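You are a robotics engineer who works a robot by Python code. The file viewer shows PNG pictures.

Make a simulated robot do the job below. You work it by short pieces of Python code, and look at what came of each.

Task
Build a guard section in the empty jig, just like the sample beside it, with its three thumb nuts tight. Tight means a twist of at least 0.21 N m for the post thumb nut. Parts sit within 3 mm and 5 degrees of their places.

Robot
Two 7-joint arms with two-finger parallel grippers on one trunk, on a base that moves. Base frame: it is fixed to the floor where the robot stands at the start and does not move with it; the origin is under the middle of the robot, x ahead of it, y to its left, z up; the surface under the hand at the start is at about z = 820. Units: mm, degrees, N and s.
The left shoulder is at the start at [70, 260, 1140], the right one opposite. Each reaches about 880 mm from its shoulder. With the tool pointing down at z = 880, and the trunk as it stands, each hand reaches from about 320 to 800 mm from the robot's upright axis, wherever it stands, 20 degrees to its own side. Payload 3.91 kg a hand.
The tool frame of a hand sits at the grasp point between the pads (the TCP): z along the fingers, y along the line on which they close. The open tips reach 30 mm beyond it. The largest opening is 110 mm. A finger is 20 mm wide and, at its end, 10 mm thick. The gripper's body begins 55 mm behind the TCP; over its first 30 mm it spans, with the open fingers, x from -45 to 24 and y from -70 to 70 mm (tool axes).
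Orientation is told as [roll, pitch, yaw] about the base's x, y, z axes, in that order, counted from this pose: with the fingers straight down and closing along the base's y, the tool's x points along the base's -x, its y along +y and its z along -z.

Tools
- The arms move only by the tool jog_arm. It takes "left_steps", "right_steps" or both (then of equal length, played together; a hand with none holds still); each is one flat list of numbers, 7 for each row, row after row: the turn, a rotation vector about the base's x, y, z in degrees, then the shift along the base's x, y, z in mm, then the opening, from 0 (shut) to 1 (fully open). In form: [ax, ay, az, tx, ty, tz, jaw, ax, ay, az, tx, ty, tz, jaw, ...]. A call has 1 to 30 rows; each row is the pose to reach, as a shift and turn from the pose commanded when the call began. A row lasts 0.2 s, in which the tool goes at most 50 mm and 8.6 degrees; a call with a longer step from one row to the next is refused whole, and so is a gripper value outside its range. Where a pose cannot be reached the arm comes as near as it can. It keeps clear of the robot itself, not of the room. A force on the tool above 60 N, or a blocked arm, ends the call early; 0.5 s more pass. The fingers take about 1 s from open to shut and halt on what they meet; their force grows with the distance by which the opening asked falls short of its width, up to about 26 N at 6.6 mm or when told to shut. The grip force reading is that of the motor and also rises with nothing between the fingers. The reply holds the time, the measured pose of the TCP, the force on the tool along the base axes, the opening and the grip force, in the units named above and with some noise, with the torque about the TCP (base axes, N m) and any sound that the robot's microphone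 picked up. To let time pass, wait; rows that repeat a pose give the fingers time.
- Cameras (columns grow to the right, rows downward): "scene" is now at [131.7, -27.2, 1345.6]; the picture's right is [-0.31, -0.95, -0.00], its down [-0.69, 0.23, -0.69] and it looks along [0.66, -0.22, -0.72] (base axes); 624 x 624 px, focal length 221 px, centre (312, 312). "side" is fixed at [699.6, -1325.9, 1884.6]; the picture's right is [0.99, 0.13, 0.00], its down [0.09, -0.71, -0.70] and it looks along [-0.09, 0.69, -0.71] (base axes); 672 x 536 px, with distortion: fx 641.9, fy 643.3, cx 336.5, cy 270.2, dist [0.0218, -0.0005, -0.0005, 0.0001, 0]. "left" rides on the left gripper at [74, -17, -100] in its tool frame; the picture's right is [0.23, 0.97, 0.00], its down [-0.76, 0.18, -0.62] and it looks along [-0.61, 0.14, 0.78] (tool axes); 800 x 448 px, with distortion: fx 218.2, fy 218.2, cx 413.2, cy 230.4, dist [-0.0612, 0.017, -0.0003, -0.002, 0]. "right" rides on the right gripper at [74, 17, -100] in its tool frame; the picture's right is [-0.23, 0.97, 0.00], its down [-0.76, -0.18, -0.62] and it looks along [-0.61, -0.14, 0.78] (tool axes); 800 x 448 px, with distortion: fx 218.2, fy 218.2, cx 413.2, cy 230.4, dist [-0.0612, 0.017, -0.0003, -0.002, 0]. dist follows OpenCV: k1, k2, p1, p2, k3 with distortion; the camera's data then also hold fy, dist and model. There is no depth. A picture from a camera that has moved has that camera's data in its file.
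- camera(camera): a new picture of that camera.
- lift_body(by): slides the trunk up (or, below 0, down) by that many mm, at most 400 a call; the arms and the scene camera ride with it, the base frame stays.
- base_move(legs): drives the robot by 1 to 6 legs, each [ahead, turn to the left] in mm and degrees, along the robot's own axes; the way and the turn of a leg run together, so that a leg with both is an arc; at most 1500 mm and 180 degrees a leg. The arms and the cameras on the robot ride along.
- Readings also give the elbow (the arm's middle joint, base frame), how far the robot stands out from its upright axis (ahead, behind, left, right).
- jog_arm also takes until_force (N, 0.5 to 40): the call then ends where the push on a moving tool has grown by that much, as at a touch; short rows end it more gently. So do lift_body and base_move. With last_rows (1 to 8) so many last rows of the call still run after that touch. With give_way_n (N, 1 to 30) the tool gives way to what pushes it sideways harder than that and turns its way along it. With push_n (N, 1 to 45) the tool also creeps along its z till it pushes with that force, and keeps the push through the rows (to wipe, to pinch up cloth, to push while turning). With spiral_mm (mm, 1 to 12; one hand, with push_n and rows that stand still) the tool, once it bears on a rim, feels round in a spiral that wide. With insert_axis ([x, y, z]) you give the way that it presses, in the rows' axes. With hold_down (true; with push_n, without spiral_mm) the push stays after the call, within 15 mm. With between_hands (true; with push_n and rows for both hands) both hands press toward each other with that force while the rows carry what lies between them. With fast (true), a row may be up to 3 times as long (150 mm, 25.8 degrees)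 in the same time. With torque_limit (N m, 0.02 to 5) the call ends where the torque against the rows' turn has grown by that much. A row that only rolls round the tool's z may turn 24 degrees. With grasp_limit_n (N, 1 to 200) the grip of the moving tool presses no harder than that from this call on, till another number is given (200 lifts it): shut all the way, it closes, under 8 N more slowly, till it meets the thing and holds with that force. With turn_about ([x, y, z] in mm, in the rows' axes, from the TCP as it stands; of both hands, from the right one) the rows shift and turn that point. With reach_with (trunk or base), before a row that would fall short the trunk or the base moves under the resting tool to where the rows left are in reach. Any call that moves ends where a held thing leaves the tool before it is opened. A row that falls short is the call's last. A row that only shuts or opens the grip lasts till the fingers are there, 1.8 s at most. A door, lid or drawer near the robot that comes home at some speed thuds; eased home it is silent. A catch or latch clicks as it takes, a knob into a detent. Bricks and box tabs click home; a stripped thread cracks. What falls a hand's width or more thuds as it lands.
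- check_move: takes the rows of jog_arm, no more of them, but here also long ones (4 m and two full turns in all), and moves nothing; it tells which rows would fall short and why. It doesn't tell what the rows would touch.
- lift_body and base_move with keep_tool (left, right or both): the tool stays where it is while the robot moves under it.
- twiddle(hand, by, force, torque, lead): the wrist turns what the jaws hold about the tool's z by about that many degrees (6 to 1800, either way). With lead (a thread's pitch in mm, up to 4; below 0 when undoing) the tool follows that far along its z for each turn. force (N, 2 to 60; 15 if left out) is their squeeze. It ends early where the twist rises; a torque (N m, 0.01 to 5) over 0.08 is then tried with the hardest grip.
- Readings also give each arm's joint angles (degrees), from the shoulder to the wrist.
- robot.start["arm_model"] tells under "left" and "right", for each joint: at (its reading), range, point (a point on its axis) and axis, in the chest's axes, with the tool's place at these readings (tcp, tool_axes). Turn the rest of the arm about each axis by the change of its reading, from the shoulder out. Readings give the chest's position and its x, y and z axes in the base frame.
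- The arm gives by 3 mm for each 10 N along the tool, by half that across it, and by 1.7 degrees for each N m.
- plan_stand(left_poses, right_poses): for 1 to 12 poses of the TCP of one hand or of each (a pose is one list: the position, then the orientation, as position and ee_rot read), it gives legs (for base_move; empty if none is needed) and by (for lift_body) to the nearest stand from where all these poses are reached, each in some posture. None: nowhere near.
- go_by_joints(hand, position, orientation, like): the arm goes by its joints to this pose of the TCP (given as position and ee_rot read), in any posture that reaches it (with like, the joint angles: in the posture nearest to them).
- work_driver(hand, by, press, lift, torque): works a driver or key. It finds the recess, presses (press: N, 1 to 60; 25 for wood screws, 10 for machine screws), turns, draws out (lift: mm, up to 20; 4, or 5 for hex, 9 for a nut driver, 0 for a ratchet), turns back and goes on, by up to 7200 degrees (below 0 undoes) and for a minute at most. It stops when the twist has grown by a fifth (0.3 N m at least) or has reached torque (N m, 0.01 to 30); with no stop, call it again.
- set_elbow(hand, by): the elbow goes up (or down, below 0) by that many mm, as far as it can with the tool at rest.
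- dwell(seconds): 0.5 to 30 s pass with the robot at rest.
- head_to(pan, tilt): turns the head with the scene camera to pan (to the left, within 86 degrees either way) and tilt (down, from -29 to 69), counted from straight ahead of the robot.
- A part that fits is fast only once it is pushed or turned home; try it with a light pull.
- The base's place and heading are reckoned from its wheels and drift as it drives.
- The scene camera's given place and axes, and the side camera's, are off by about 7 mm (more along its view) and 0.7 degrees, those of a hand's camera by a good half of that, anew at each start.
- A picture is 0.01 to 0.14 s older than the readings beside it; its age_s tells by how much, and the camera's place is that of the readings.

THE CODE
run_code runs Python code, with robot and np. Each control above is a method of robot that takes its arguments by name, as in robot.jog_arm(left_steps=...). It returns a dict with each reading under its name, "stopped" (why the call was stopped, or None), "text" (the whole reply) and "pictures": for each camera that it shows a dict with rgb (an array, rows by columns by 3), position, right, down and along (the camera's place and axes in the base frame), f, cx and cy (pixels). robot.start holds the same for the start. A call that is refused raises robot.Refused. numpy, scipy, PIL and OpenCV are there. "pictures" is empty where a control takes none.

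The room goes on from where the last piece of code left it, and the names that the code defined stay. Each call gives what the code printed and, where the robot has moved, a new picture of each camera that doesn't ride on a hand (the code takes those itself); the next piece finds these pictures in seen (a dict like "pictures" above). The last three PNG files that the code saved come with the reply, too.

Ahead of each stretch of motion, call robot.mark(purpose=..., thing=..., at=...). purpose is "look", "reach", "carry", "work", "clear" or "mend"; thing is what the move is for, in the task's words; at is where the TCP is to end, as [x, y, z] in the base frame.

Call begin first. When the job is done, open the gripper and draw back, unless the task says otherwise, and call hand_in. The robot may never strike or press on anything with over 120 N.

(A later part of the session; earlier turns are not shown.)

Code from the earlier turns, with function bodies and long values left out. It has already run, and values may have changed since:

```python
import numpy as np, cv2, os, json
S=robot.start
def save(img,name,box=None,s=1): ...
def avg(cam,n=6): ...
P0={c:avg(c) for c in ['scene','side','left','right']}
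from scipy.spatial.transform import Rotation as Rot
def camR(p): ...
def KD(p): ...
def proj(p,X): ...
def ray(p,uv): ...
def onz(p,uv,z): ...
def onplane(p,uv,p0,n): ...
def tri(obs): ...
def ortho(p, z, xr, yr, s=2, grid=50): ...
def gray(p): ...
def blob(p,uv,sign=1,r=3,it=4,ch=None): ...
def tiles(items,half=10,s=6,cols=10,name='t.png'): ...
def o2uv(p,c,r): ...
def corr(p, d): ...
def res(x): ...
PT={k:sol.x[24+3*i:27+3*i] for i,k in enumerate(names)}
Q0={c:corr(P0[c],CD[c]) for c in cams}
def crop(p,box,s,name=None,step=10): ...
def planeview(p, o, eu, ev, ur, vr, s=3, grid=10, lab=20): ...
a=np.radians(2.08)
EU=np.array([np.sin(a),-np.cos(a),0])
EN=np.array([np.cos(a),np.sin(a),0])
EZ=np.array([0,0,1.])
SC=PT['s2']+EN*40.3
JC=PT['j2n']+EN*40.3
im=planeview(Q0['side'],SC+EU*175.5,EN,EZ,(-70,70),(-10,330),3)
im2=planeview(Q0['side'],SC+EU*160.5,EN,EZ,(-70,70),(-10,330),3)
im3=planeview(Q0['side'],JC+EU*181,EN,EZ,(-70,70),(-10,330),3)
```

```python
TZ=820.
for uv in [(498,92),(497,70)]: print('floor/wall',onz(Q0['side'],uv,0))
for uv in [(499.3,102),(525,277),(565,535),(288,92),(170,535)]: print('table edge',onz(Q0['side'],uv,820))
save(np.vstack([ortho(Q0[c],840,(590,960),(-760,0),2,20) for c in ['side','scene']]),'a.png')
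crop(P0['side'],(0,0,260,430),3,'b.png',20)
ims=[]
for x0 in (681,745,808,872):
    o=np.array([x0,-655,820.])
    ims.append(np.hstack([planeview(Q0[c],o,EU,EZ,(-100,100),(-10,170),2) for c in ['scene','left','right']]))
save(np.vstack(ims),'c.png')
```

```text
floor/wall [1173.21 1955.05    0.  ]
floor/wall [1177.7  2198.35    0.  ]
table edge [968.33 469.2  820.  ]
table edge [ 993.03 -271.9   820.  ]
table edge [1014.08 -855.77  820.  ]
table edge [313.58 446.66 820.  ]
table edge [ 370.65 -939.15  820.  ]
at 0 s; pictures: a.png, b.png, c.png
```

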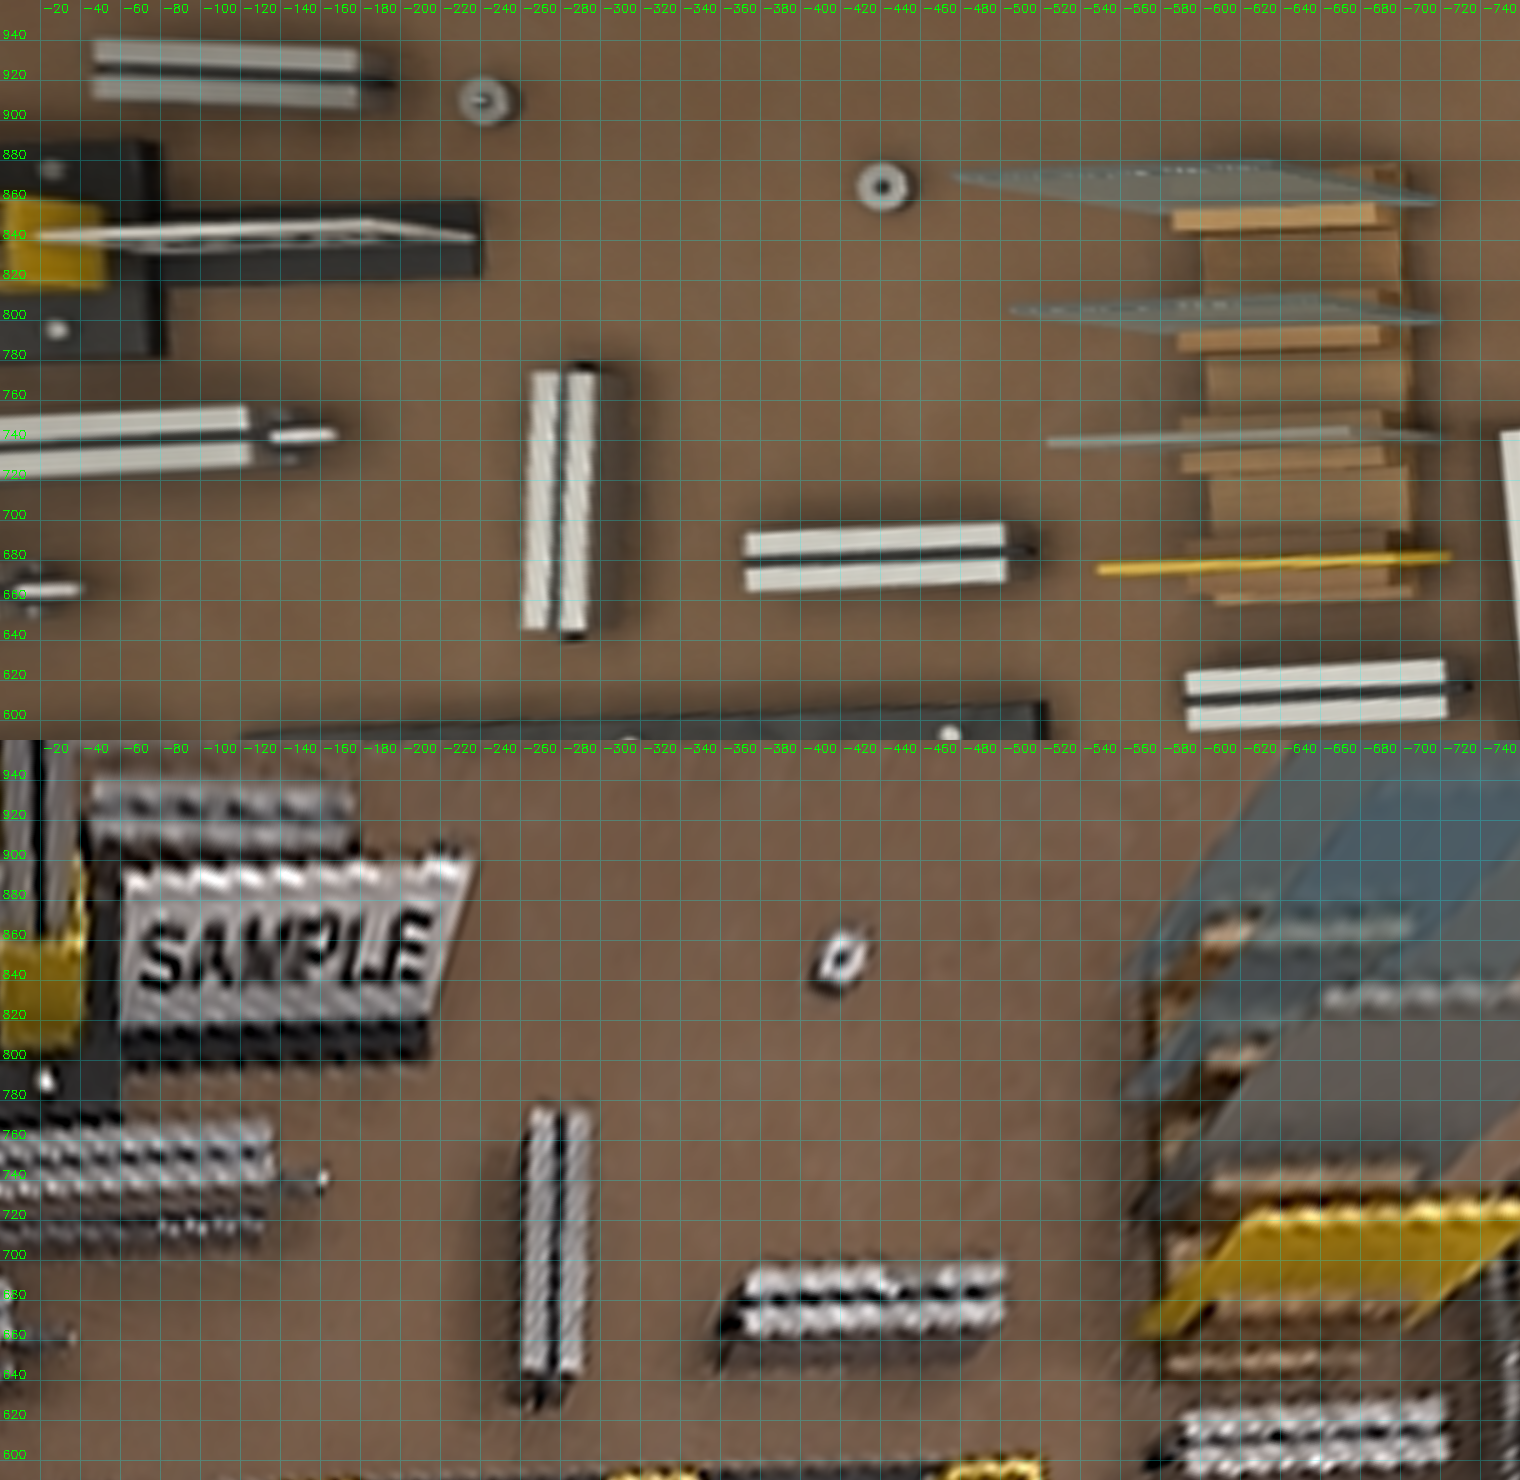

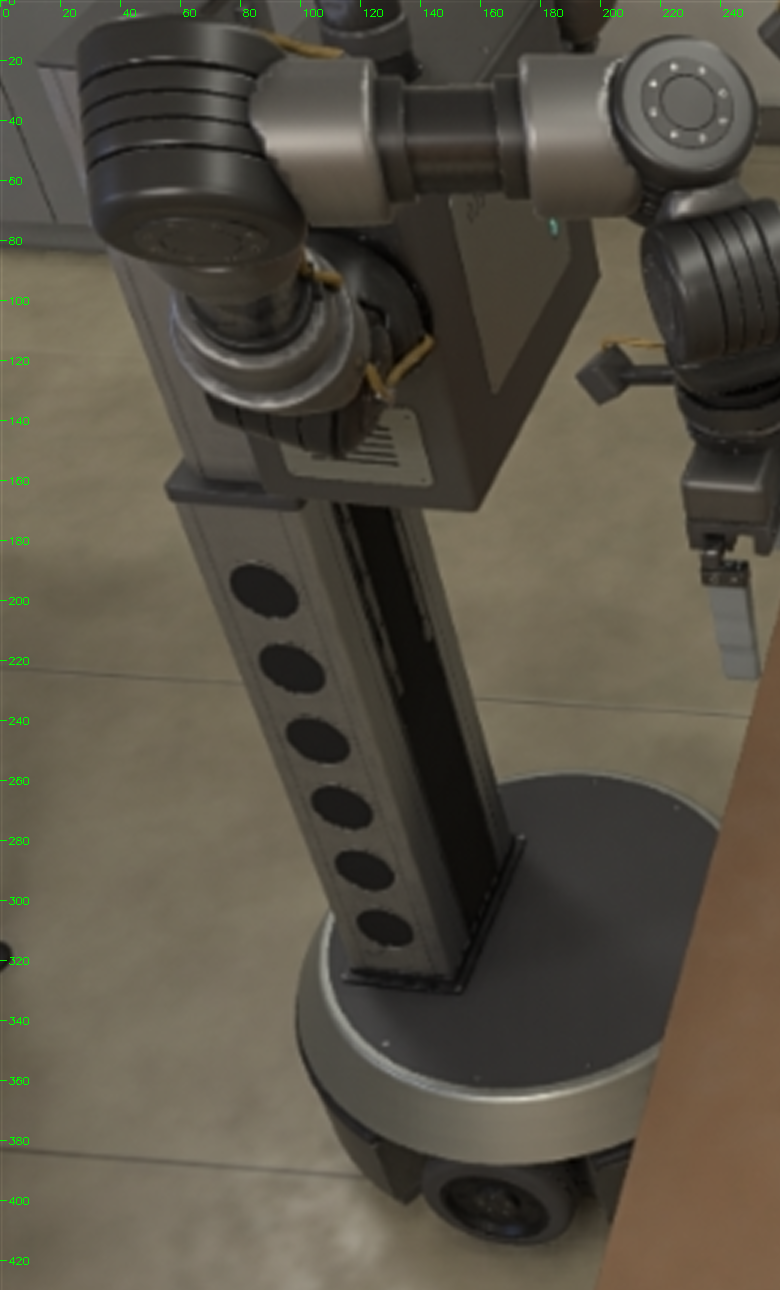

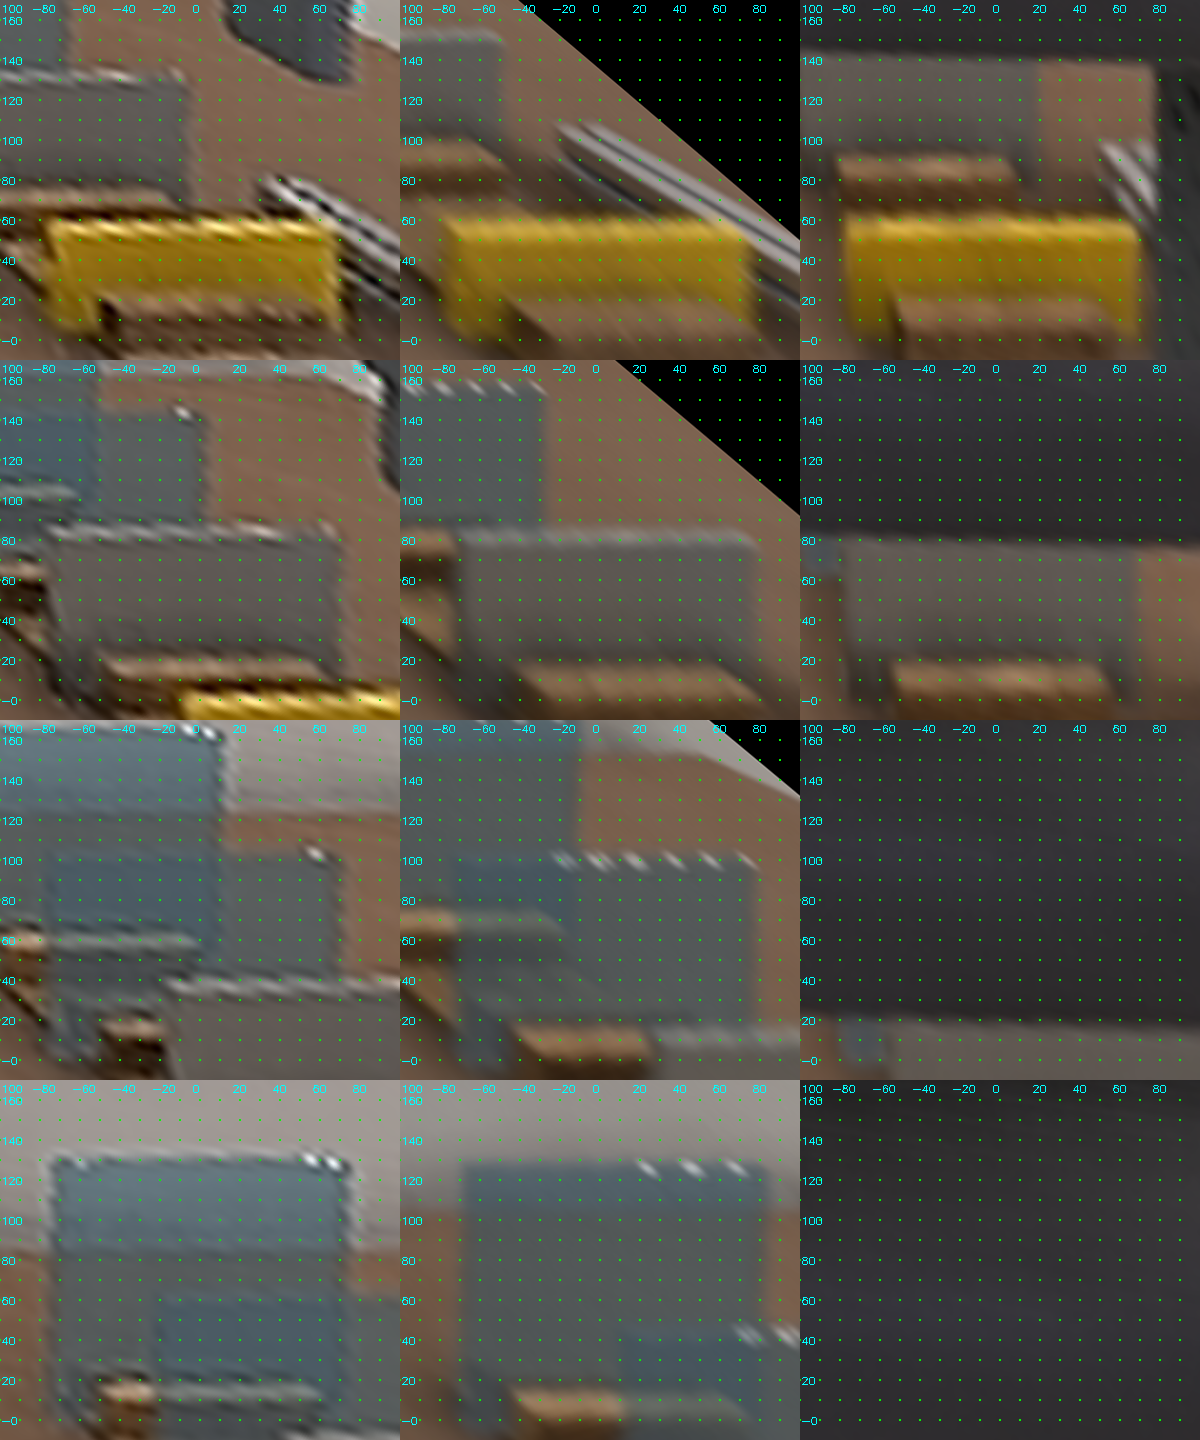

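```python
for yy in (-130,-150,-170):
    print(yy,'chest corner',onplane(Q0['side'],(158,170),(0,yy,0),(0,1,0)),onplane(Q0['side'],(200,92),(0,-yy,0),(0,1,0)),onplane(Q0['side'],(97,168),(0,yy,0),(0,1,0)))
print('column',onplane(Q0['side'],(152,328),(0,-110,0),(0,1,0)),onplane(Q0['side'],(174,279),(0,110,0),(0,1,0)))
AM=S['arm_model']
def rotm(ax,a):
    x,y,z=ax; c,s=np.cos(a),np.sin(a); C=1-c
    return np.array([[c+x*x*C,x*y*C-z*s,x*z*C+y*s],[y*x*C+z*s,c+y*y*C,y*z*C-x*s],[z*x*C-y*s,z*y*C+x*s,c+z*z*C]])
ARM={}
for h in AM:
    m=AM[h]; ax=np.array(m['axis']); ax/=np.linalg.norm(ax,axis=1)[:,None]
    u,_,vt=np.linalg.svd(np.array(m['tool_axes']).T)
    ARM[h]=dict(at=np.array(m['at']),rng=np.array(m['range']),pt=np.array(m['point']),ax=ax,tcp=np.array(m['tcp']),R=u@vt)
def fk(h,q,full=False):
    m=ARM[h]; R=np.eye(3); t=np.zeros(3); P=[];A=[]
    for i in range(7):
        P.append(R@m['pt'][i]+t); A.append(R@m['ax'][i])
        Ri=rotm(m['ax'][i],np.radians(q[i]-m['at'][i])); t=t+R@(m['pt'][i]-Ri@m['pt'][i]); R=R@Ri
    p=R@m['tcp']+t; Rt=R@m['R']
    return (p,Rt,np.array(P),np.array(A)) if full else (p,Rt)
for h in ARM:
    p,R,P,A=fk(h,np.zeros(7),True); print(h,p,'\n',R,'\n',np.c_[P,A])
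RD=np.diag([-1.,1,-1])
def rpy2R(e): return Rot.from_euler('xyz',e,degrees=True).as_matrix()@RD
def R2rpy(R): return Rot.from_matrix(R@RD.T).as_euler('xyz',degrees=True)
```

```text
-130 chest corner [ 104.8 -130.   930. ] [146.42 130.   992.34] [ -51.76 -130.    920.72]
-150 chest corner [ 114.75 -150.    945.97] [138.82 150.   980.08] [ -39.19 -150.    936.84]
-170 chest corner [ 124.69 -170.    961.93] [131.23 170.   967.82] [ -26.63 -170.    952.96]
column [ -59.22 -110.    272.15] [-55.75 110.   269.8 ]
left [  69.9   260.45 -877.98] 
 [[-1. -0.  0.]
 [-0.  1. -0.]
 [-0. -0. -1.]] 
 [[  69.8   188.      0.      0.     -1.      0.  ]
 [  69.81  260.4    -0.03    1.     -0.      0.  ]
 [  69.8   260.42 -113.6    -0.      0.      1.  ]
 [ 100.86  260.42 -378.42    0.     -1.      0.  ]
 [  69.8   260.35 -610.5     1.      0.      0.  ]
 [  69.87  260.39 -687.98    0.     -1.      0.  ]
 [  69.86  260.4  -742.98   -0.      0.      1.  ]]
right [  69.8  -260.13 -878.02] 
 [[-1.  0.  0.]
 [ 0.  1. -0.]
 [-0. -0. -1.]] 
 [[  69.8  -187.5     0.1     0.     -1.      0.  ]
 [  69.8  -259.9     0.1    -1.      0.     -0.  ]
 [  69.83 -259.97 -113.46    0.     -0.     -1.  ]
 [ 100.86 -260.01 -378.35   -0.     -1.      0.  ]
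 [  69.84 -260.14 -610.48   -1.      0.     -0.  ]
 [  69.85 -260.18 -688.02   -0.     -1.      0.  ]
 [  69.81 -260.15 -743.02    0.     -0.     -1.  ]]
at 0 s; pictures: none, as the robot has not moved
```

```python
def brot(ax,a):
    K=np.array([[0,-ax[2],ax[1]],[ax[2],0,-ax[0]],[-ax[1],ax[0],0]])
    return np.eye(3)+np.sin(a)[:,None,None]*K+(1-np.cos(a))[:,None,None]*(K@K)
def bfk(h,Q):
    m=ARM[h]; n=len(Q); R=np.tile(np.eye(3),(n,1,1)); t=np.zeros((n,3)); P=np.zeros((n,7,3)); A=np.zeros((n,7,3))
    for i in range(7):
        P[:,i]=R@m['pt'][i]+t; A[:,i]=R@m['ax'][i]
        Ri=brot(m['ax'][i],np.radians(Q[:,i]-m['at'][i])); t=t+np.einsum('nij,nj->ni',R,m['pt'][i]-Ri@m['pt'][i]); R=R@Ri
    return R@m['tcp']+t,R@m['R'],P,A
def bik(h,p,R,Q,it=40,mg=3):
    m=ARM[h]; lo=m['rng'][:,0]+mg; hi=m['rng'][:,1]-mg; Q=Q.copy()
    for k in range(it):
        pp,RR,P,A=bfk(h,Q)
        e=np.c_[(p-pp)/300,Rot.from_matrix(R@RR.transpose(0,2,1)).as_rotvec()]
        J=np.concatenate([np.cross(A,pp[:,None]-P)/300,A],2).transpose(0,2,1)
        W=np.ones_like(Q)
        for _ in range(2):
            Jw=J*W[:,None,:]
            dq=np.einsum('nji,nj->ni',Jw,np.linalg.solve(Jw@Jw.transpose(0,2,1)+2e-3*np.eye(6),e[...,None])[...,0])
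            W=np.where(((Q<=lo)&(dq<0))|((Q>=hi)&(dq>0)),0,W)
        dq=np.degrees(dq); dq*=np.minimum(1,25/(np.abs(dq).max(1)+1e-9))[:,None]
        Q=np.clip(Q+dq,lo,hi)
    pp,RR,P,A=bfk(h,Q)
    ok=(np.linalg.norm(p-pp,axis=1)<1)&(Rot.from_matrix(R@RR.transpose(0,2,1)).magnitude()<.01)
    return Q,ok,P,pp,RR
def boxd(X,lo,hi): return np.linalg.norm(np.maximum(np.maximum(np.array(lo)-X,X-np.array(hi)),0),axis=-1)
def selfclear(P,pp,RR):
    pts=[];rad=[]
    for t in (0,.33,.66,1): pts.append(P[:,3]*(1-t)+P[:,4]*t); rad.append(55)
    pts+= [(P[:,2]+P[:,3]*2)/3,P[:,5],P[:,6],pp-RR[:,:,2]*80,pp+RR@np.array([80,0,-105.]),pp]; rad+=[50,55,45,70,25,40]
    X=np.stack(pts,1); d=np.minimum(boxd(X,(-130,-160,-180),(125,160,90)),boxd(X,(-50,-90,90),(140,90,290)))-np.array(rad)
    return d.min(1)
rng=np.random.default_rng(0)
def tochest(p,R,st):
    Rb=rotm((0,0,1),np.radians(st[2])); return Rb.T@(np.array(p,float)-np.array([st[0],st[1],st[3]])),Rb.T@R
def reach(h,poses,st,n=16,mg=6):
    m=ARM[h]; k=len(poses); pc=[tochest(p,R,st) for p,R in poses]
    p=np.repeat([a for a,b in pc],n,0); R=np.repeat([b for a,b in pc],n,0)
    Q=rng.uniform(m['rng'][:,0]*.8,m['rng'][:,1]*.8,(k*n,7))
    Q,ok,P,pp,RR=bik(h,p,R,Q,mg=mg); ok&=selfclear(P,pp,RR)>10
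    return ok.reshape(k,n).sum(1)
def down(yaw): return rpy2R([0,0,yaw])
def Rx(a): return rotm((1,0,0),np.radians(a))
def Ry(a): return rotm((0,1,0),np.radians(a))
def Rz(a): return rotm((0,0,1),np.radians(a))
KP={'postA':((661,115,853),down(92)),'postB':((736,-12,853),down(92)),'postC':((615,-781,853),down(4)),
'ins1':((540,-151,965),Rx(-90)@down(90)),'ins2':((546,-312,965),Rx(-90)@down(90)),'ins3':((552,-472,965),Rx(90)@down(-90)),
'R1':((498,6,853),down(92)),'R2':((566,-3,853),down(92)),'R3':((710,-279,853),down(0)),'R4':((682,-437,853),down(92)),'R5':((613,-658,853),down(92)),'R6':((923,-112,853),down(88)),
'Py':((680,-652,885),down(92)),'Pg':((740,-652,915),down(92)),'Pc':((800,-652,935),down(92)),'Pt':((860,-652,965),down(92)),
'bay1':((543,-231,1030),down(92)),'bay2':((549,-392,1030),down(92)),'bay1h':((543,-231,1240),down(92)),'bay2h':((549,-392,1240),down(92)),
'bar':((431,-10,853),down(92)),'w1':((404,-279,853),down(92)),'w2':((869,-430,853),down(92)),'w3':((912,-228,853),down(92)),'n1':((446,-343,853),down(92)),'n2':((480,-592,853),down(92)),'n3':((545,-659,853),down(92)),
't1':((540,-151,1135),down(92)),'t2':((546,-312,1135),down(92)),'t3':((552,-472,1135),down(92))}
import time
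t0=time.time()
for st in [(0,0,0,1140),(200,0,0,1140),(200,-200,0,1140),(170,-250,0,1140),(170,-250,0,1050),(200,-300,0,1250)]:
    print(st)
    for h in ['left','right']:
        r=reach(h,list(KP.values()),st); print('  ',h,' '.join(k for k,v in zip(KP,r) if v>0))
print(time.time()-t0)
```

```text
(0, 0, 0, 1140)
   left postA ins1 ins2 R1 R2 bar
   right ins3 R1 R2 R3 R4 R5 bay1 bay2 bar w1 n1 n2 n3 t1 t2 t3
(200, 0, 0, 1140)
   left postB ins1 ins2 R1 R2
   right postB postC ins3 R1 R2 R3 R4 R5 R6 Py Pg Pc bay2 bay1h w2 w3 n2 n3 t1 t2 t3
(200, -200, 0, 1140)
   left postA postB ins1 ins2 R2 R6 bay1 bay1h t2
   right postC ins3 R4 R5 Py Pg Pc Pt bay1 bay1h bay2h w2 n3 t1 t2 t3
(170, -250, 0, 1140)
   left postA postB ins1 ins2 R2 bay1 bay1h t1 t2
   right postC ins3 R4 R5 Py Pg Pc Pt bay1 bay2 bay1h bay2h w2 n3 t1 t2 t3
(170, -250, 0, 1050)
   left postA postB ins1 ins2 R2 R3 bay1 w1 t1 t2
   right postC ins3 R4 R5 Py Pg Pc bay1 bay2 w2 n3 t1 t2 t3
(200, -300, 0, 1250)
   left postA postB ins1 ins2 R2 R3 R6 bay1 bay2 bay1h bay2h t2
   right postC ins3 R3 R4 R5 Py Pg Pc Pt bay1 bay2 bay1h bay2h w2 n1 n3 t2
1.3091740608215332
at 0 s; pictures: none, as the robot has not moved
```

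```python
def table(st,n=48,keys=None):
    keys=keys or list(KP)
    for h in ['left','right']:
        r=reach(h,[KP[k] for k in keys],st,n); r2=reach(h,[(KP[k][0],KP[k][1]@Rz(180)) for k in keys],st,n)
        print('  ',h,' '.join('%s(%d,%d)'%(k,v,w) for k,v,w in zip(keys,r,r2) if v+w>0))
t0=time.time()
for st in [(0,0,0,1140),(100,0,0,1140),(200,0,0,1140),(200,0,0,1300),(200,-150,0,1140),(200,-150,0,1300),(160,-100,-20,1140)]:
    print(st); table(st)
print(time.time()-t0)
def pl(k,flip=False): 
    p,R=KP[k]; R=R@Rz(180) if flip else R; return [float(x) for x in list(p)+list(R2rpy(R))]
r=robot.plan_stand(left_poses=[pl(k) for k in ['postA','postB','ins1','ins2','R1','R2','bay1','bar','t1']],right_poses=[pl(k) for k in ['postC','ins3','R6','Pt','Py','bay2','bay1','w1','w2','n1','n2','t3']])
print(r)
```

```text
(0, 0, 0, 1140)
   left postA(9,7) ins1(22,27) ins2(22,18) R1(5,6) R2(4,10) bar(8,8)
   right ins3(25,25) R1(12,11) R2(9,11) R3(6,8) R4(31,18) R5(14,16) bay1(5,12) bay2(27,12) bay2h(3,3) bar(9,5) w1(13,7) n1(29,19) n2(35,14) n3(27,15) t1(9,6) t2(16,14) t3(8,7)
(100, 0, 0, 1140)
   left postA(5,12) ins1(21,22) ins2(21,21) R1(14,11) R2(6,14) bar(8,7)
   right postB(13,15) postC(0,8) ins3(32,18) R1(11,7) R2(10,4) R3(16,24) R4(17,20) R5(16,12) Py(13,22) bay1(10,1) bay2(28,13) bay1h(16,5) bay2h(9,4) bar(14,7) n2(27,21) n3(39,16) t1(8,5) t2(12,3) t3(25,12)
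(200, 0, 0, 1140)
   left postA(8,11) postB(7,14) ins1(19,20) ins2(24,32) R1(11,13) R2(7,11)
   right postB(14,6) postC(31,35) ins3(30,21) R1(13,9) R2(13,9) R3(13,13) R4(31,17) R5(28,12) R6(12,14) Py(30,12) Pg(25,14) Pc(5,14) bay2(26,10) bay1h(10,3) w2(21,16) w3(11,12) n2(30,8) n3(23,15) t1(5,5) t2(19,13) t3(19,9)
(200, 0, 0, 1300)
   left postA(6,12) postB(32,27) ins1(19,25) ins2(24,22) R1(6,9) R2(11,15) bar(6,9)
   right postB(28,32) postC(27,26) ins3(35,19) R1(9,7) R2(14,12) R3(10,14) R4(28,18) R5(28,23) Py(40,25) Pg(37,28) Pc(10,12) bay2(31,20) bay2h(25,10) bar(9,9) w2(16,23) n1(23,24) n2(34,18) n3(34,16) t3(27,13)
(200, -150, 0, 1140)
   left postA(5,11) postB(7,7) ins1(25,24) ins2(18,21) R2(7,13) bay1(9,12) bay1h(9,6) t1(3,12)
   right postC(23,28) ins3(28,26) R3(0,9) R4(15,10) R5(27,16) Py(36,20) Pg(31,23) Pc(14,12) Pt(2,15) bay1(7,7) bay1h(9,6) w2(16,23) w3(12,19) n3(27,20) t1(6,6) t2(6,4) t3(16,7)
(200, -150, 0, 1300)
   left postA(6,17) postB(9,11) ins1(23,26) ins2(24,21) R1(6,9) R2(7,15) bay1(6,4) bay1h(13,13) bar(8,10) t1(6,8)
   right postC(32,30) ins3(20,21) R3(11,13) R4(11,14) R5(22,19) Py(26,13) Pg(22,18) Pc(23,16) Pt(13,19) bay1(7,6) bay1h(9,5) w1(14,8) w2(40,35) n1(17,8) n2(22,10) n3(26,18) t1(8,9)
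(160, -100, -20, 1140)
   left postA(25,30) postB(4,11) ins2(21,22) R3(4,17) R6(16,15) bay1(8,10) bay1h(8,9) t1(8,4) t2(10,7)
   right postC(24,28) ins3(25,19) R3(10,7) R4(9,7) R5(14,18) Py(25,11) Pg(6,18) bay1(11,6) bay2(12,7) bay1h(8,5) bay2h(6,3) n1(8,5) n2(31,21) n3(16,6) t1(13,7) t2(6,4) t3(13,6)
8.176311492919922
code12:13: UserWarning: Gimbal lock detected. Setting third angle to zero since it is not possible to uniquely determine all angles.
  r=robot.plan_stand(left_poses=[pl(k) for k in ['postA','postB','ins1','ins2','R1','R2','bay1','bar','t1']],right_poses=[pl(k) for k in ['postC','ins3','R6','Pt','Py','bay2','bay1','w1','w2','n1','n2','t3']])
{'stopped': None, 'text': 'legs: None\nby: None', 'legs': None, 'by': None, 'pictures': {}}
at 0 s; pictures: scene, side
```

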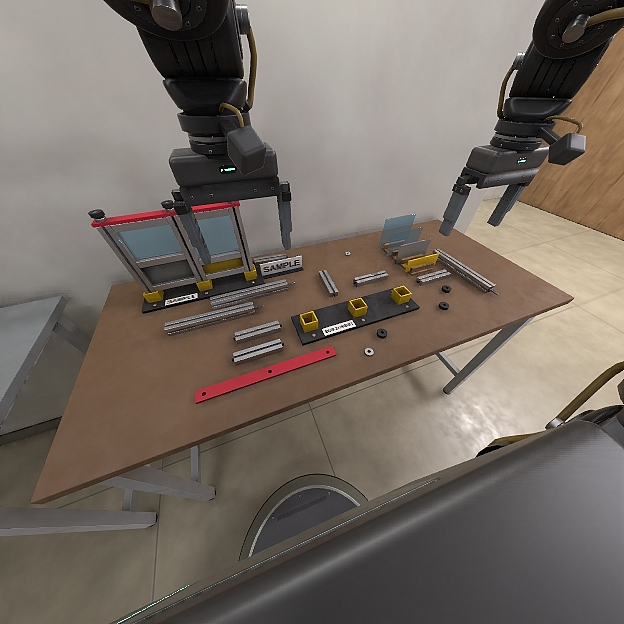

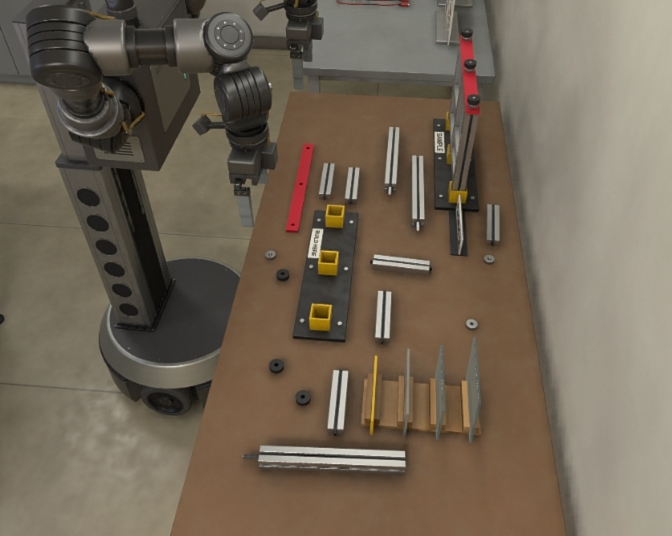

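```python
import matplotlib; matplotlib.use('Agg'); import matplotlib.pyplot as plt
```

```text
Traceback (most recent call last):
  File "code13", line 2, in <module>
    import matplotlib; matplotlib.use('Agg'); import matplotlib.pyplot as plt
    ^^^^^^^^^^^^^^^^^
ModuleNotFoundError: No module named 'matplotlib'
at 0 s; pictures: none, as the robot has not moved
```

```python
xs=np.arange(150,800,50); ys=np.arange(400,-901,-100)
for dz in (-450,-290,-150,-20,100):
    poses=[((x,y,dz),down(100)) for x in xs[::-1] for y in ys]
    r=reach('right',poses,(0,0,0,0),n=24,mg=4).reshape(len(xs),len(ys))
    print('dz',dz,'   y=',ys)
    for x,row in zip(xs[::-1],r): print('%4d'%x,''.join('%4s'%(v if v else '.') for v in row))
r=robot.check_move(right_steps=[0,0,92,100,0,-100,1, 0,0,92,170,-200,-300,1, 0,0,92,100,60,80,1,0,0,92,100,260,80,1])
print(r)
```

```text
dz -450    y= [ 400  300  200  100    0 -100 -200 -300 -400 -500 -600 -700 -800 -900]
 750    .   .   .   .   .   .   .   .   .   .   .   .   .   .
 700    .   .   .   .   .   .   9  10   .   .   .   .   .   .
 650    .   .   .   .   3  21  20  19  17   2   .   .   .   .
 600    .   .   .   .  12  14  10  19  14  12   4   .   .   .
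 550    .   .   .   .  16   6  12  16  17  17  22   .   .   .
 500    .   .   .   .  11   8   9  11  11  15  24  11   .   .
 450    .   .   .  17   3  11   7  13  17   9  19  15   .   .
 400    .   .   .  12   7   7  10   7   9  12  16  19   7   .
 350    .   .   .   4   4   8   9   7   8  14   9  14  13   .
 300    .   .   .   6   4   8   8  10  14  12   9  20  19   .
 250    .   .   .   .   4   3   6   7  13  16  17  17  16   .
 200    .   .   .   .   4   5   .   .  13  15  18  18  18   .
 150    .   .   .   .   .   1   .   .  13  17  15  17  22   .
dz -290    y= [ 400  300  200  100    0 -100 -200 -300 -400 -500 -600 -700 -800 -900]
 750    .   .   .   .   .   .   3   4   .   .   .   .   .   .
 700    .   .   .   .   .   6  19  10   7   6   .   .   .   .
 650    .   .   .   .   8   5   9  15  13  11   8   .   .   .
 600    .   .   .   .   5   8   8  12   8  10  12   .   .   .
 550    .   .   .   .   2   5   8   8  12  13   7   3   .   .
 500    .   .   .   4   7   9   5   9  15  14  16  12   .   .
 450    .   .   .   6   4   7   4   5  19  11  17  16   6   .
 400    .   .   .   3   5   2   4   9  11  12  15  15  22   .
 350    .   .   .   6   6   9   1   .  17  13  14  16  20   .
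 300    .   .   .   .   7   .   .   .   .  16  16  13  16   6
 250    .   .   .   .   6   .   .   .   .  15   6  13  10  14
 200    .   .   .   .   .   .   .   .   .   .  12  15  14  22
 150    .   .   .   .   .   .   .   .   .   .  15  12  12  23
dz -150    y= [ 400  300  200  100    0 -100 -200 -300 -400 -500 -600 -700 -800 -900]
 750    .   .   .   .   .   .   3   4   .   .   .   .   .   .
 700    .   .   .   .   .   5   7   .   2   5   .   .   .   .
 650    .   .   .   .   3   5   7  10   8   6   6   .   .   .
 600    .   .   .   .   4   3   5   9  13  13   5   2   .   .
 550    .   .   .   .   6   5   7  10  12  13  17  10   .   .
 500    .   .   .   6   6   6   8  19  15  17  19   7   4   .
 450    .   .   .   4   4   5   5  11  16  15   8   9  19   .
 400    .   .   .   2   7   7   3  10  16  12  13  17  17   .
 350    .   .   .   5   7   4   .   .  14  10  10  12  16   .
 300    .   .   .   4   5   .   .   .   .  12  12   9  11  22
 250    .   .   .   .  10   .   .   .   .  14   8  14  15  22
 200    .   .   .   .   .   .   .   .   .   .  14  16  16  22
 150    .   .   .   .   .   .   .   .   .   .  14   9  18  23
dz -20    y= [ 400  300  200  100    0 -100 -200 -300 -400 -500 -600 -700 -800 -900]
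 750    .   .   .   .   .   .   .   .   .   .   .   .   .   .
 700    .   .   .   .   .   .   .   .   .   .   .   .   .   .
 650    .   .   .   .   .   .   .   .   .   .   .   .   .   .
 600    .   .   .   .   6  10  10   9   6   2   .   .   .   .
 550    .   .   .   .   5   6   6   6   9   2   6   .   .   .
 500    .   .   .   .   5   4   4  10  11  13   9   8   .   .
 450    .   .   .   5   8   5   7  19  11  13  11  12  11   .
 400    .   .   .   3   5   5   5  13  15   7  16  10  14   .
 350    .   .   .   4   4   7   7  12  11  10  14  13  16   .
 300    .   .   .   2   4   5   .   .   8   8  12  10  12   .
 250    .   .   .   1   5   .   .   .   .  11   8   9  18  21
 200    .   .   .   .   .   .   .   .   .  12  11  12  12  16
 150    .   .   .   .   .   .   .   .   .   3  16  12   9  13
dz 100    y= [ 400  300  200  100    0 -100 -200 -300 -400 -500 -600 -700 -800 -900]
 750    .   .   .   .   .   .   .   .   .   .   .   .   .   .
 700    .   .   .   .   .   .   .   .   .   .   .   .   .   .
 650    .   .   .   .   .   .   .   .   .   .   .   .   .   .
 600    .   .   .   .   .   .   .   .   .   .   .   .   .   .
 550    .   .   .   .   .   7   1   .   2   .   .   .   .   .
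 500    .   .   .   .   6   8   5   3   5   4   4   1   .   .
 450    .   .   .   .   4   6   5   9   5   1   2   5   .   .
 400    .   .   .   7   8   5   6   4   6   5   2  12   .   .
 350    .   .   .   2   6   .   3   .   5   1   5   4  13   .
 300    .   .   .   5   2   3   7   4   .   4   4   2  10   .
 250    .   .   .   .   3   4   2   6   .   5   1   5  10   .
 200    .   .   .   .   .   .  10  10   .   6   6   .  14   .
 150    .   .   .   .   .   .   .   .   3   6   5   9   7   .
{'stopped': None, 'text': 'right hand would fall short: row 2, 3, 4 (row 2: joint 1, 2 at its end (1 is at the shoulder); short by 51.0 mm and 0.0 degrees; another posture of the arm reaches the last pose; with reach_with the robot looks for a place from which the rows are in reach)', 'right hand would fall short': 'row 2, 3, 4 (row 2: joint 1, 2 at its end (1 is at the shoulder); short by 51.0 mm and 0.0 degrees; another posture of the arm reaches the last pose; with reach_with the robot looks for a place from which the rows are in reach)', 'pictures': {}}
at 0 s; pictures: scene, side
```

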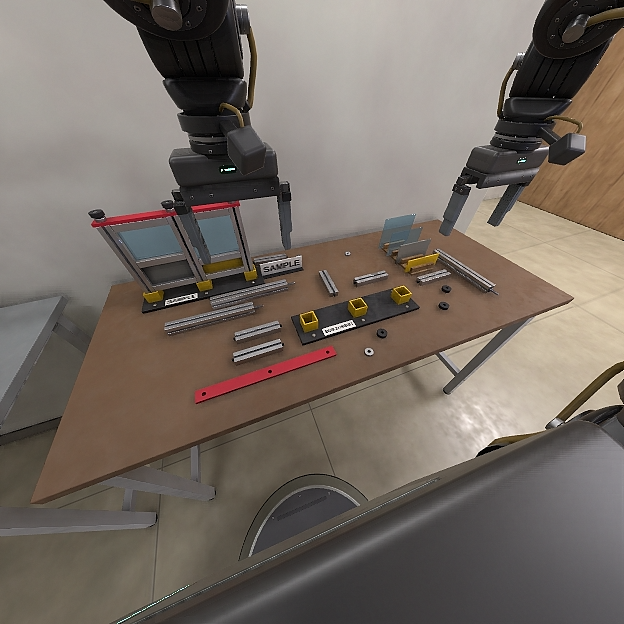

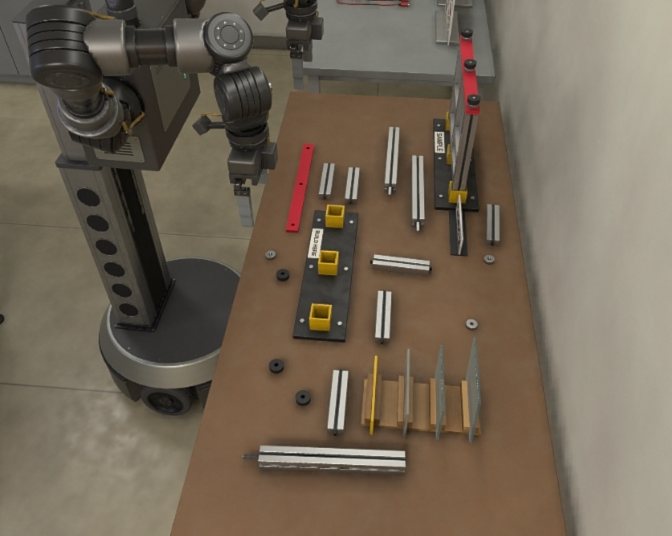

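```python
def sols(h,p,R,st,n=200,mg=1):
    m=ARM[h]; pc,Rc=tochest(p,R,st)
    Q=rng.uniform(m['rng'][:,0]*.9,m['rng'][:,1]*.9,(n,7))
    Q,ok,P,pp,RR=bik(h,np.tile(pc,(n,1)),np.tile(Rc,(n,1,1)),Q,it=50,mg=mg); cl=selfclear(P,pp,RR); ok&=cl>0
    return Q[ok],P[ok,3],cl[ok]
def show(h,p,R,st,k=6):
    Q,E,cl=sols(h,p,R,st)
    if not len(Q): print('    none'); return
    m=ARM[h]; mar=np.minimum(Q-m['rng'][:,0],m['rng'][:,1]-Q).min(1)
    used=[]
    for i in np.argsort(-mar):
        if all(np.abs(Q[i,:6]-Q[j,:6]).max()>25 for j in used):
            used.append(i); print('   ',np.round(Q[i]).astype(int),'elbow',np.round(E[i]).astype(int),'margin %.0f clear %.0f'%(mar[i],cl[i]))
        if len(used)>=k: break
for k,st in [('bay2',(100,0,0,1140)),('bay2h',(100,0,0,1140)),('bay1',(100,0,0,1140)),('bay1h',(100,0,0,1140)),('R4',(100,0,0,1140)),('R1',(100,0,0,1140)),('Pg',(200,0,0,1140)),('ins3',(100,0,0,1140))]:
    print(k,st); show('right',*KP[k],st)
```

```text
bay2 (100, 0, 0, 1140)
    [-34 134  36 116 -66  28  57] elbow [ 246 -517  217] margin 13 clear 268
    [141 -11 133 118  41  32  77] elbow [ 324 -211  278] margin 12 clear 129
    [ 142   49 -137  116  -73   27   56] elbow [ 251 -529  196] margin 10 clear 274
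    [122 -20 103 116  75  26  82] elbow [ 384 -160  188] margin 3 clear 142
bay2h (100, 0, 0, 1140)
    [153 -11 120  92  76  61 106] elbow [ 255 -217  329] margin 8 clear 102
    [163  -6 138  97  45  67  91] elbow [ 205 -242  355] margin 7 clear 107
bay1 (100, 0, 0, 1140)
    [ 134   31 -122  123  -64   28   85] elbow [ 322 -434  224] margin 20 clear 234
    [-54 145  72 122 -77  26  84] elbow [ 342 -450  184] margin 2 clear 243
bay1h (100, 0, 0, 1140)
    [ 159   20 -132   99  -74   60   61] elbow [ 217 -366  334] margin 10 clear 198
    [164 -21 145 100  69  62 122] elbow [ 192 -140  339] margin 2 clear 29
R4 (100, 0, 0, 1140)
    [104  -3 125  79  59  20 101] elbow [ 442 -265   77] margin 20 clear 201
    [ 105   42 -128   77  -65   17   33] elbow [ 363 -493   60] margin 19 clear 277
    [  94   45 -103   72  -81    6   25] elbow [ 359 -506   12] margin 3 clear 284
    [ 92  -7  99  72  82   5 113] elbow [ 449 -245   10] margin 2 clear 200
    [113   4 146  83  34  29  87] elbow [ 426 -306  124] margin 1 clear 205
    [-65 146  26  82 -43  27  46] elbow [ 373 -460  111] margin 1 clear 259
R1 (100, 0, 0, 1140)
    [ 104   -4 -112  111  -63    5  111] elbow [ 436 -203   81] margin 19 clear 183
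    [ 121  -15 -134  113  -33   11  119] elbow [ 391 -143  165] margin 8 clear 144
Pg (200, 0, 0, 1140)
    [108  28 124  52  64  39  94] elbow [ 381 -460   86] margin 20 clear 261
    [-58 139  -1  63 -31  48  27] elbow [ 326 -510  126] margin 8 clear 274
    [ 109   49 -136   44  -76   31   -8] elbow [ 327 -532   63] margin 8 clear 290
    [116  30 140  61  37  47  74] elbow [ 366 -464  121] margin 7 clear 257
    [-63 133  20  55 -56  42   8] elbow [ 322 -527   97] margin 3 clear 284
    [-57 144 -17  65  -5  50  45] elbow [ 338 -490  138] margin 3 clear 264
ins3 (100, 0, 0, 1140)
    [  65   78  -90   76    1   91 -114] elbow [ 171 -623  -47] margin 24 clear 329
    [  73   76  -94   75  -25   92 -136] elbow [ 182 -621  -37] margin 23 clear 328
    [ 58  76 -86  75  26  92 -92] elbow [ 172 -620  -62] margin 23 clear 328
    [ 48  72 -76  70  53  95 -67] elbow [ 181 -611  -91] margin 20 clear 321
    [ 35  63 -51  63  72 107 -38] elbow [ 195 -588 -145] margin 8 clear 304
    [  84   71 -106   69  -56   96 -166] elbow [ 217 -609  -23] margin 6 clear 323
at 0 s; pictures: none, as the robot has not moved
```

```python
def bik_fix(h,p,R,Q,fix,it=25):
    Q=Q.copy(); W=np.ones(7); W[fix]=0
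    for k in range(it):
        pp,RR,P,A=bfk(h,Q)
        e=np.c_[(p-pp)/300,Rot.from_matrix(R@RR.transpose(0,2,1)).as_rotvec()]
        J=np.concatenate([np.cross(A,pp[:,None]-P)/300,A],2).transpose(0,2,1)*W
        dq=np.degrees(np.einsum('nji,nj->ni',J,np.linalg.solve(J@J.transpose(0,2,1)+1e-3*np.eye(6),e[...,None])[...,0]))
        dq*=np.minimum(1,20/(np.abs(dq).max(1)+1e-9))[:,None]; Q+=dq
    pp,RR,P,A=bfk(h,Q)
    ok=(np.linalg.norm(p-pp,axis=1)<1)&(Rot.from_matrix(R@RR.transpose(0,2,1)).magnitude()<.01)
    return Q,ok,P,pp,RR
gx=np.arange(200,801,50); gy=np.arange(-900,201,50); gz=np.arange(-600,151,75)
G=np.stack(np.meshgrid(gx,gy,gz,indexing='ij'),-1).reshape(-1,3).astype(float)
MAR={};QB={}
t0=time.time()
for fam,j3s,seed in [('A',np.arange(-142,-75,10),[110,25,-120,95,-60,20,40]),('B',np.arange(142,75,-10),[110,10,120,95,60,20,90])]:
    best=np.full(len(G),-30.); qb=np.zeros((len(G),7)); rg=ARM['right']['rng']
    for j3 in j3s:
        Q=np.tile(np.array(seed,float),(len(G),1)); Q[:,2]=j3
        Q,ok,P,pp,RR=bik_fix('right',G,np.tile(down(90),(len(G),1,1)),Q,2,it=16)
        mar=np.minimum(Q-rg[:,0],rg[:,1]-Q)[:,:6].min(1); mar=np.minimum(mar,selfclear(P,pp,RR)/2); mar[~ok]=-30
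        up=mar>best; best[up]=mar[up]; qb[up]=Q[up]
    MAR[fam]=best.reshape(len(gx),len(gy),len(gz)); QB[fam]=qb.reshape(len(gx),len(gy),len(gz),7)
print(time.time()-t0)
for fam in 'AB':
  for iz in (1,3,5,7,8):
    print(fam,'dz',gz[iz]); print('    ',''.join('%5d'%y for y in gy[::-2]))
    for ix in range(len(gx)-2,0,-1): print('%4d'%gx[ix],''.join('%5s'%('%.0f'%v if v>0 else '.') for v in MAR[fam][ix,::-2,iz]))
```

```text
200  100    0 -100 -200 -300 -400 -500 -600 -700 -800 -900
 750     .    .    .    .    .    .    .    .    .    .    .    .
 700     .    .    .    .    .    .    .    .    .    .    .    .
 650     .    .    .    .    .    5    .    .    .    .    .    .
 600     .    .    .   17   25   27   28    5    .    .    .    .
 550     .    .   10   25   26   29   31   32    5    .    .    .
 500     .    .   16   25   26   29   32   34   34    .    .    .
 450     .    4   19   25   25   29   33   35   35   16    .    .
 400     .    7   18   25   25   29   34   35   36   35    .    .
 350     .    7   17   25   25   28   35   37   40   40    .    .
 300     .    5   16   20   25   27   31   41   44   45   25    .
 250     .    4   14   15   20   21   26   36   49   49   35    .
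A dz -375
       200  100    0 -100 -200 -300 -400 -500 -600 -700 -800 -900
 750     .    .    .    .    .    .    .    .    .    .    .    .
 700     .    .    .    .    .    .    .    .    .    .    .    .
 650     .    .    .   18   21   21   20    5    .    .    .    .
 600     .    .   11   23   24   23   23   21    5    .    .    .
 550     .    .   16   25   25   24   23   23   21    .    .    .
 500     .    5   17   25   24   23   23   22   22   19    .    .
 450     .    6   18   25   24   22   22   22   22   22    .    .
 400     .    5   17   24   21   21   21   20   21   21    5    .
 350     .    4   14   19   12   11   17   19   19   20   22    .
 300     .    1   11   11    4    3    9   18   18   19   22    .
 250     .    .    7    4    .    .    2   14   26   27   21    5
A dz -225
       200  100    0 -100 -200 -300 -400 -500 -600 -700 -800 -900
 750     .    .    .    .    .    .    .    .    .    .    .    .
 700     .    .    .    .    5    5    .    .    .    .    .    .
 650     .    .    4   15   15   15   15    5    .    .    .    .
 600     .    .   13   19   17   15   15   13    5    .    .    .
 550     .    1   17   23   19   15   15   13    8    .    .    .
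 500     .    5   18   25   21   15   15   11    7    5    .    .
 450     .    8   21   25   22   15   15    8    5    5    .    .
 400     .    8   20   18   11   10   12    5    2    2    .    .
 350     .    6   17    8    1    .    6    1    .    .    1    .
 300     .    4   14    0    .    .    .    .    .    .    .    .
 250     .    .    7    .    .    .    .    .    .    .    .    .
A dz -75
       200  100    0 -100 -200 -300 -400 -500 -600 -700 -800 -900
 750     .    .    .    .    .    .    .    .    .    .    .    .
 700     .    .    .    .    .    .    .    .    .    .    .    .
 650     .    .    .    5    5    5    .    .    .    .    .    .
 600     .    .    9   15   15   10    5    .    .    .    .    .
 550     .    .   16   18   15   14    5    3    .    .    .    .
 500     .    4   19   25   17   15    5    2    .    .    .    .
 450     .    8   22   25   22   15    5    .    .    .    .    .
 400     .   10   23   21   15   14    5    .    .    .    .    .
 350     .   10   24   12    5    4    5    .    .    .    .    .
 300     .   10   17    4    .    .    0    .    .    .    .    .
 250     .    8   11    .    .    .    .    .    .    .    .    .
A dz 0
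       200  100    0 -100 -200 -300 -400 -500 -600 -700 -800 -900
 750     .    .    .    .    .    .    .    .    .    .    .    .
 700     .    .    .    .    .    .    .    .    .    .    .    .
 650     .    .    .    .    .    .    .    .    .    .    .    .
 600     .    .    .    7    5    5    .    .    .    .    .    .
 550     .    .   12   15   15    5    3    .    .    .    .    .
 500     .    2   17   20   15   10    5    .    .    .    .    .
 450     .    6   21   23   17   13    5    .    .    .    .    .
 400     .   10   23   24   18   12    5    .    .    .    .    .
 350     .   11   24   19   12   11    0    .    .    .    .    .
 300     .   12   24   11    4    3    .    .    .    .    .    .
 250     .    8   10    5    .    .    .    .    .    .    .    .
B dz -525
       200  100    0 -100 -200 -300 -400 -500 -600 -700 -800 -900
 750     .    .    .    .    .    .    .    .    .    .    .    .
 700     .    .    .    .    .    .    .    .    .    .    .    .
 650     .    .    .    .    .    .    .    .    .    .    .    .
 600     .    .    .    .    5   13   25    .    .    .    .    .
 550     .    .    .    .    .    8   18   25    .    .    .    .
 500     .    .    .    .    .    5   15   25   24    .    .    .
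 450     .    .    .    .    .    5   15   25   25    .    .    .
 400     .    .    .    .    .    4   14   25   25   20    .    .
 350     .    .    .    .    .    2   14   24   23   20    .    .
 300     .    .    .    .    .    2   15   20   20   19    .    .
 250     .    .    .    .    .    2   15   15   16   17   12    .
B dz -375
       200  100    0 -100 -200 -300 -400 -500 -600 -700 -800 -900
 750     .    .    .    .    .    .    .    .    .    .    .    .
 700     .    .    .    .    .    .    .    .    .    .    .    .
 650     .    .    .    .    5   13   19    5    .    .    .    .
 600     .    .    .    .    .    7   17   21    .    .    .    .
 550     .    .    .    .    .    5   15   24   20    .    .    .
 500     .    .    .    .    .    4   15   25   24   15    .    .
 450     .    .    .    .    .    3   14   25   25   21    .    .
 400     .    .    .    .    .    2   15   25   25   25    .    .
 350     .    .    .    .    .    3   15   25   25   25   15    .
 300     .    .    .    .    .    3    9   21   25   25   18    .
 250     .    .    .    .    .    .    2   14   25   25   23    .
B dz -225
       200  100    0 -100 -200 -300 -400 -500 -600 -700 -800 -900
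 750     .    .    .    .    .    .    .    .    .    .    .    .
 700     .    .    .    .    5    5    .    .    .    .    .    .
 650     .    .    .    .    3   11   15   15    .    .    .    .
 600     .    .    .    .    .    5   16   18   15    .    .    .
 550     .    .    .    .    .    5   15   24   21    .    .    .
 500     .    .    .    .    .    3   14   25   25   18    .    .
 450     .    .    .    .    .    2   14   25   25   25    .    .
 400     .    .    .    .    .    2   15   25   27   25   15    .
 350     .    .    .    .    .    0    7   18   32   32   25    .
 300     .    .    .    .    .    .    .   10   27   35   34    .
 250     .    .    .    .    .    .    .    4   22   31   33   15
B dz -75
       200  100    0 -100 -200 -300 -400 -500 -600 -700 -800 -900
 750     .    .    .    .    .    .    .    .    .    .    .    .
 700     .    .    .    .    .    .    .    .    .    .    .    .
 650     .    .    .    .    5    5    5    .    .    .    .    .
 600     .    .    .    .    1    8   15   15    .    .    .    .
 550     .    .    .    .    .    5   15   20   15    .    .    .
 500     .    .    .    .    .    5   14   25   25   15    .    .
 450     .    .    .    .    .    2   13   23   25   25    5    .
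 400     .    .    .    .    .    1   13   23   31   32   15    .
 350     .    .    .    .    .    0   10   21   29   26   29    .
 300     .    .    .    .    .    .    2   14   27   26   26    5
 250     .    .    .    .    .    .    .    8   25   28   21   19
B dz 0
       200  100    0 -100 -200 -300 -400 -500 -600 -700 -800 -900
 750     .    .    .    .    .    .    .    .    .    .    .    .
 700     .    .    .    .    .    .    .    .    .    .    .    .
 650     .    .    .    .    .    .    .    .    .    .    .    .
 600     .    .    .    .    5    5    8    5    .    .    .    .
 550     .    .    .    .    .    7   15   15    5    .    .    .
 500     .    .    .    .    .    5   15   25   22    5    .    .
 450     .    .    .    .    .    4   13   23   24   24    .    .
 400     .    .    .    .    .    2   11   19   23   25   15    .
 350     .    .    .    .    .    0    7   17   24   24   17    .
 300     .    .    .    .    .    .    5   16   25   19   13    .
 250     .    .    .    .    .    .    3   15   21   18   13    3
at 0 s; pictures: none, as the robot has not moved
```

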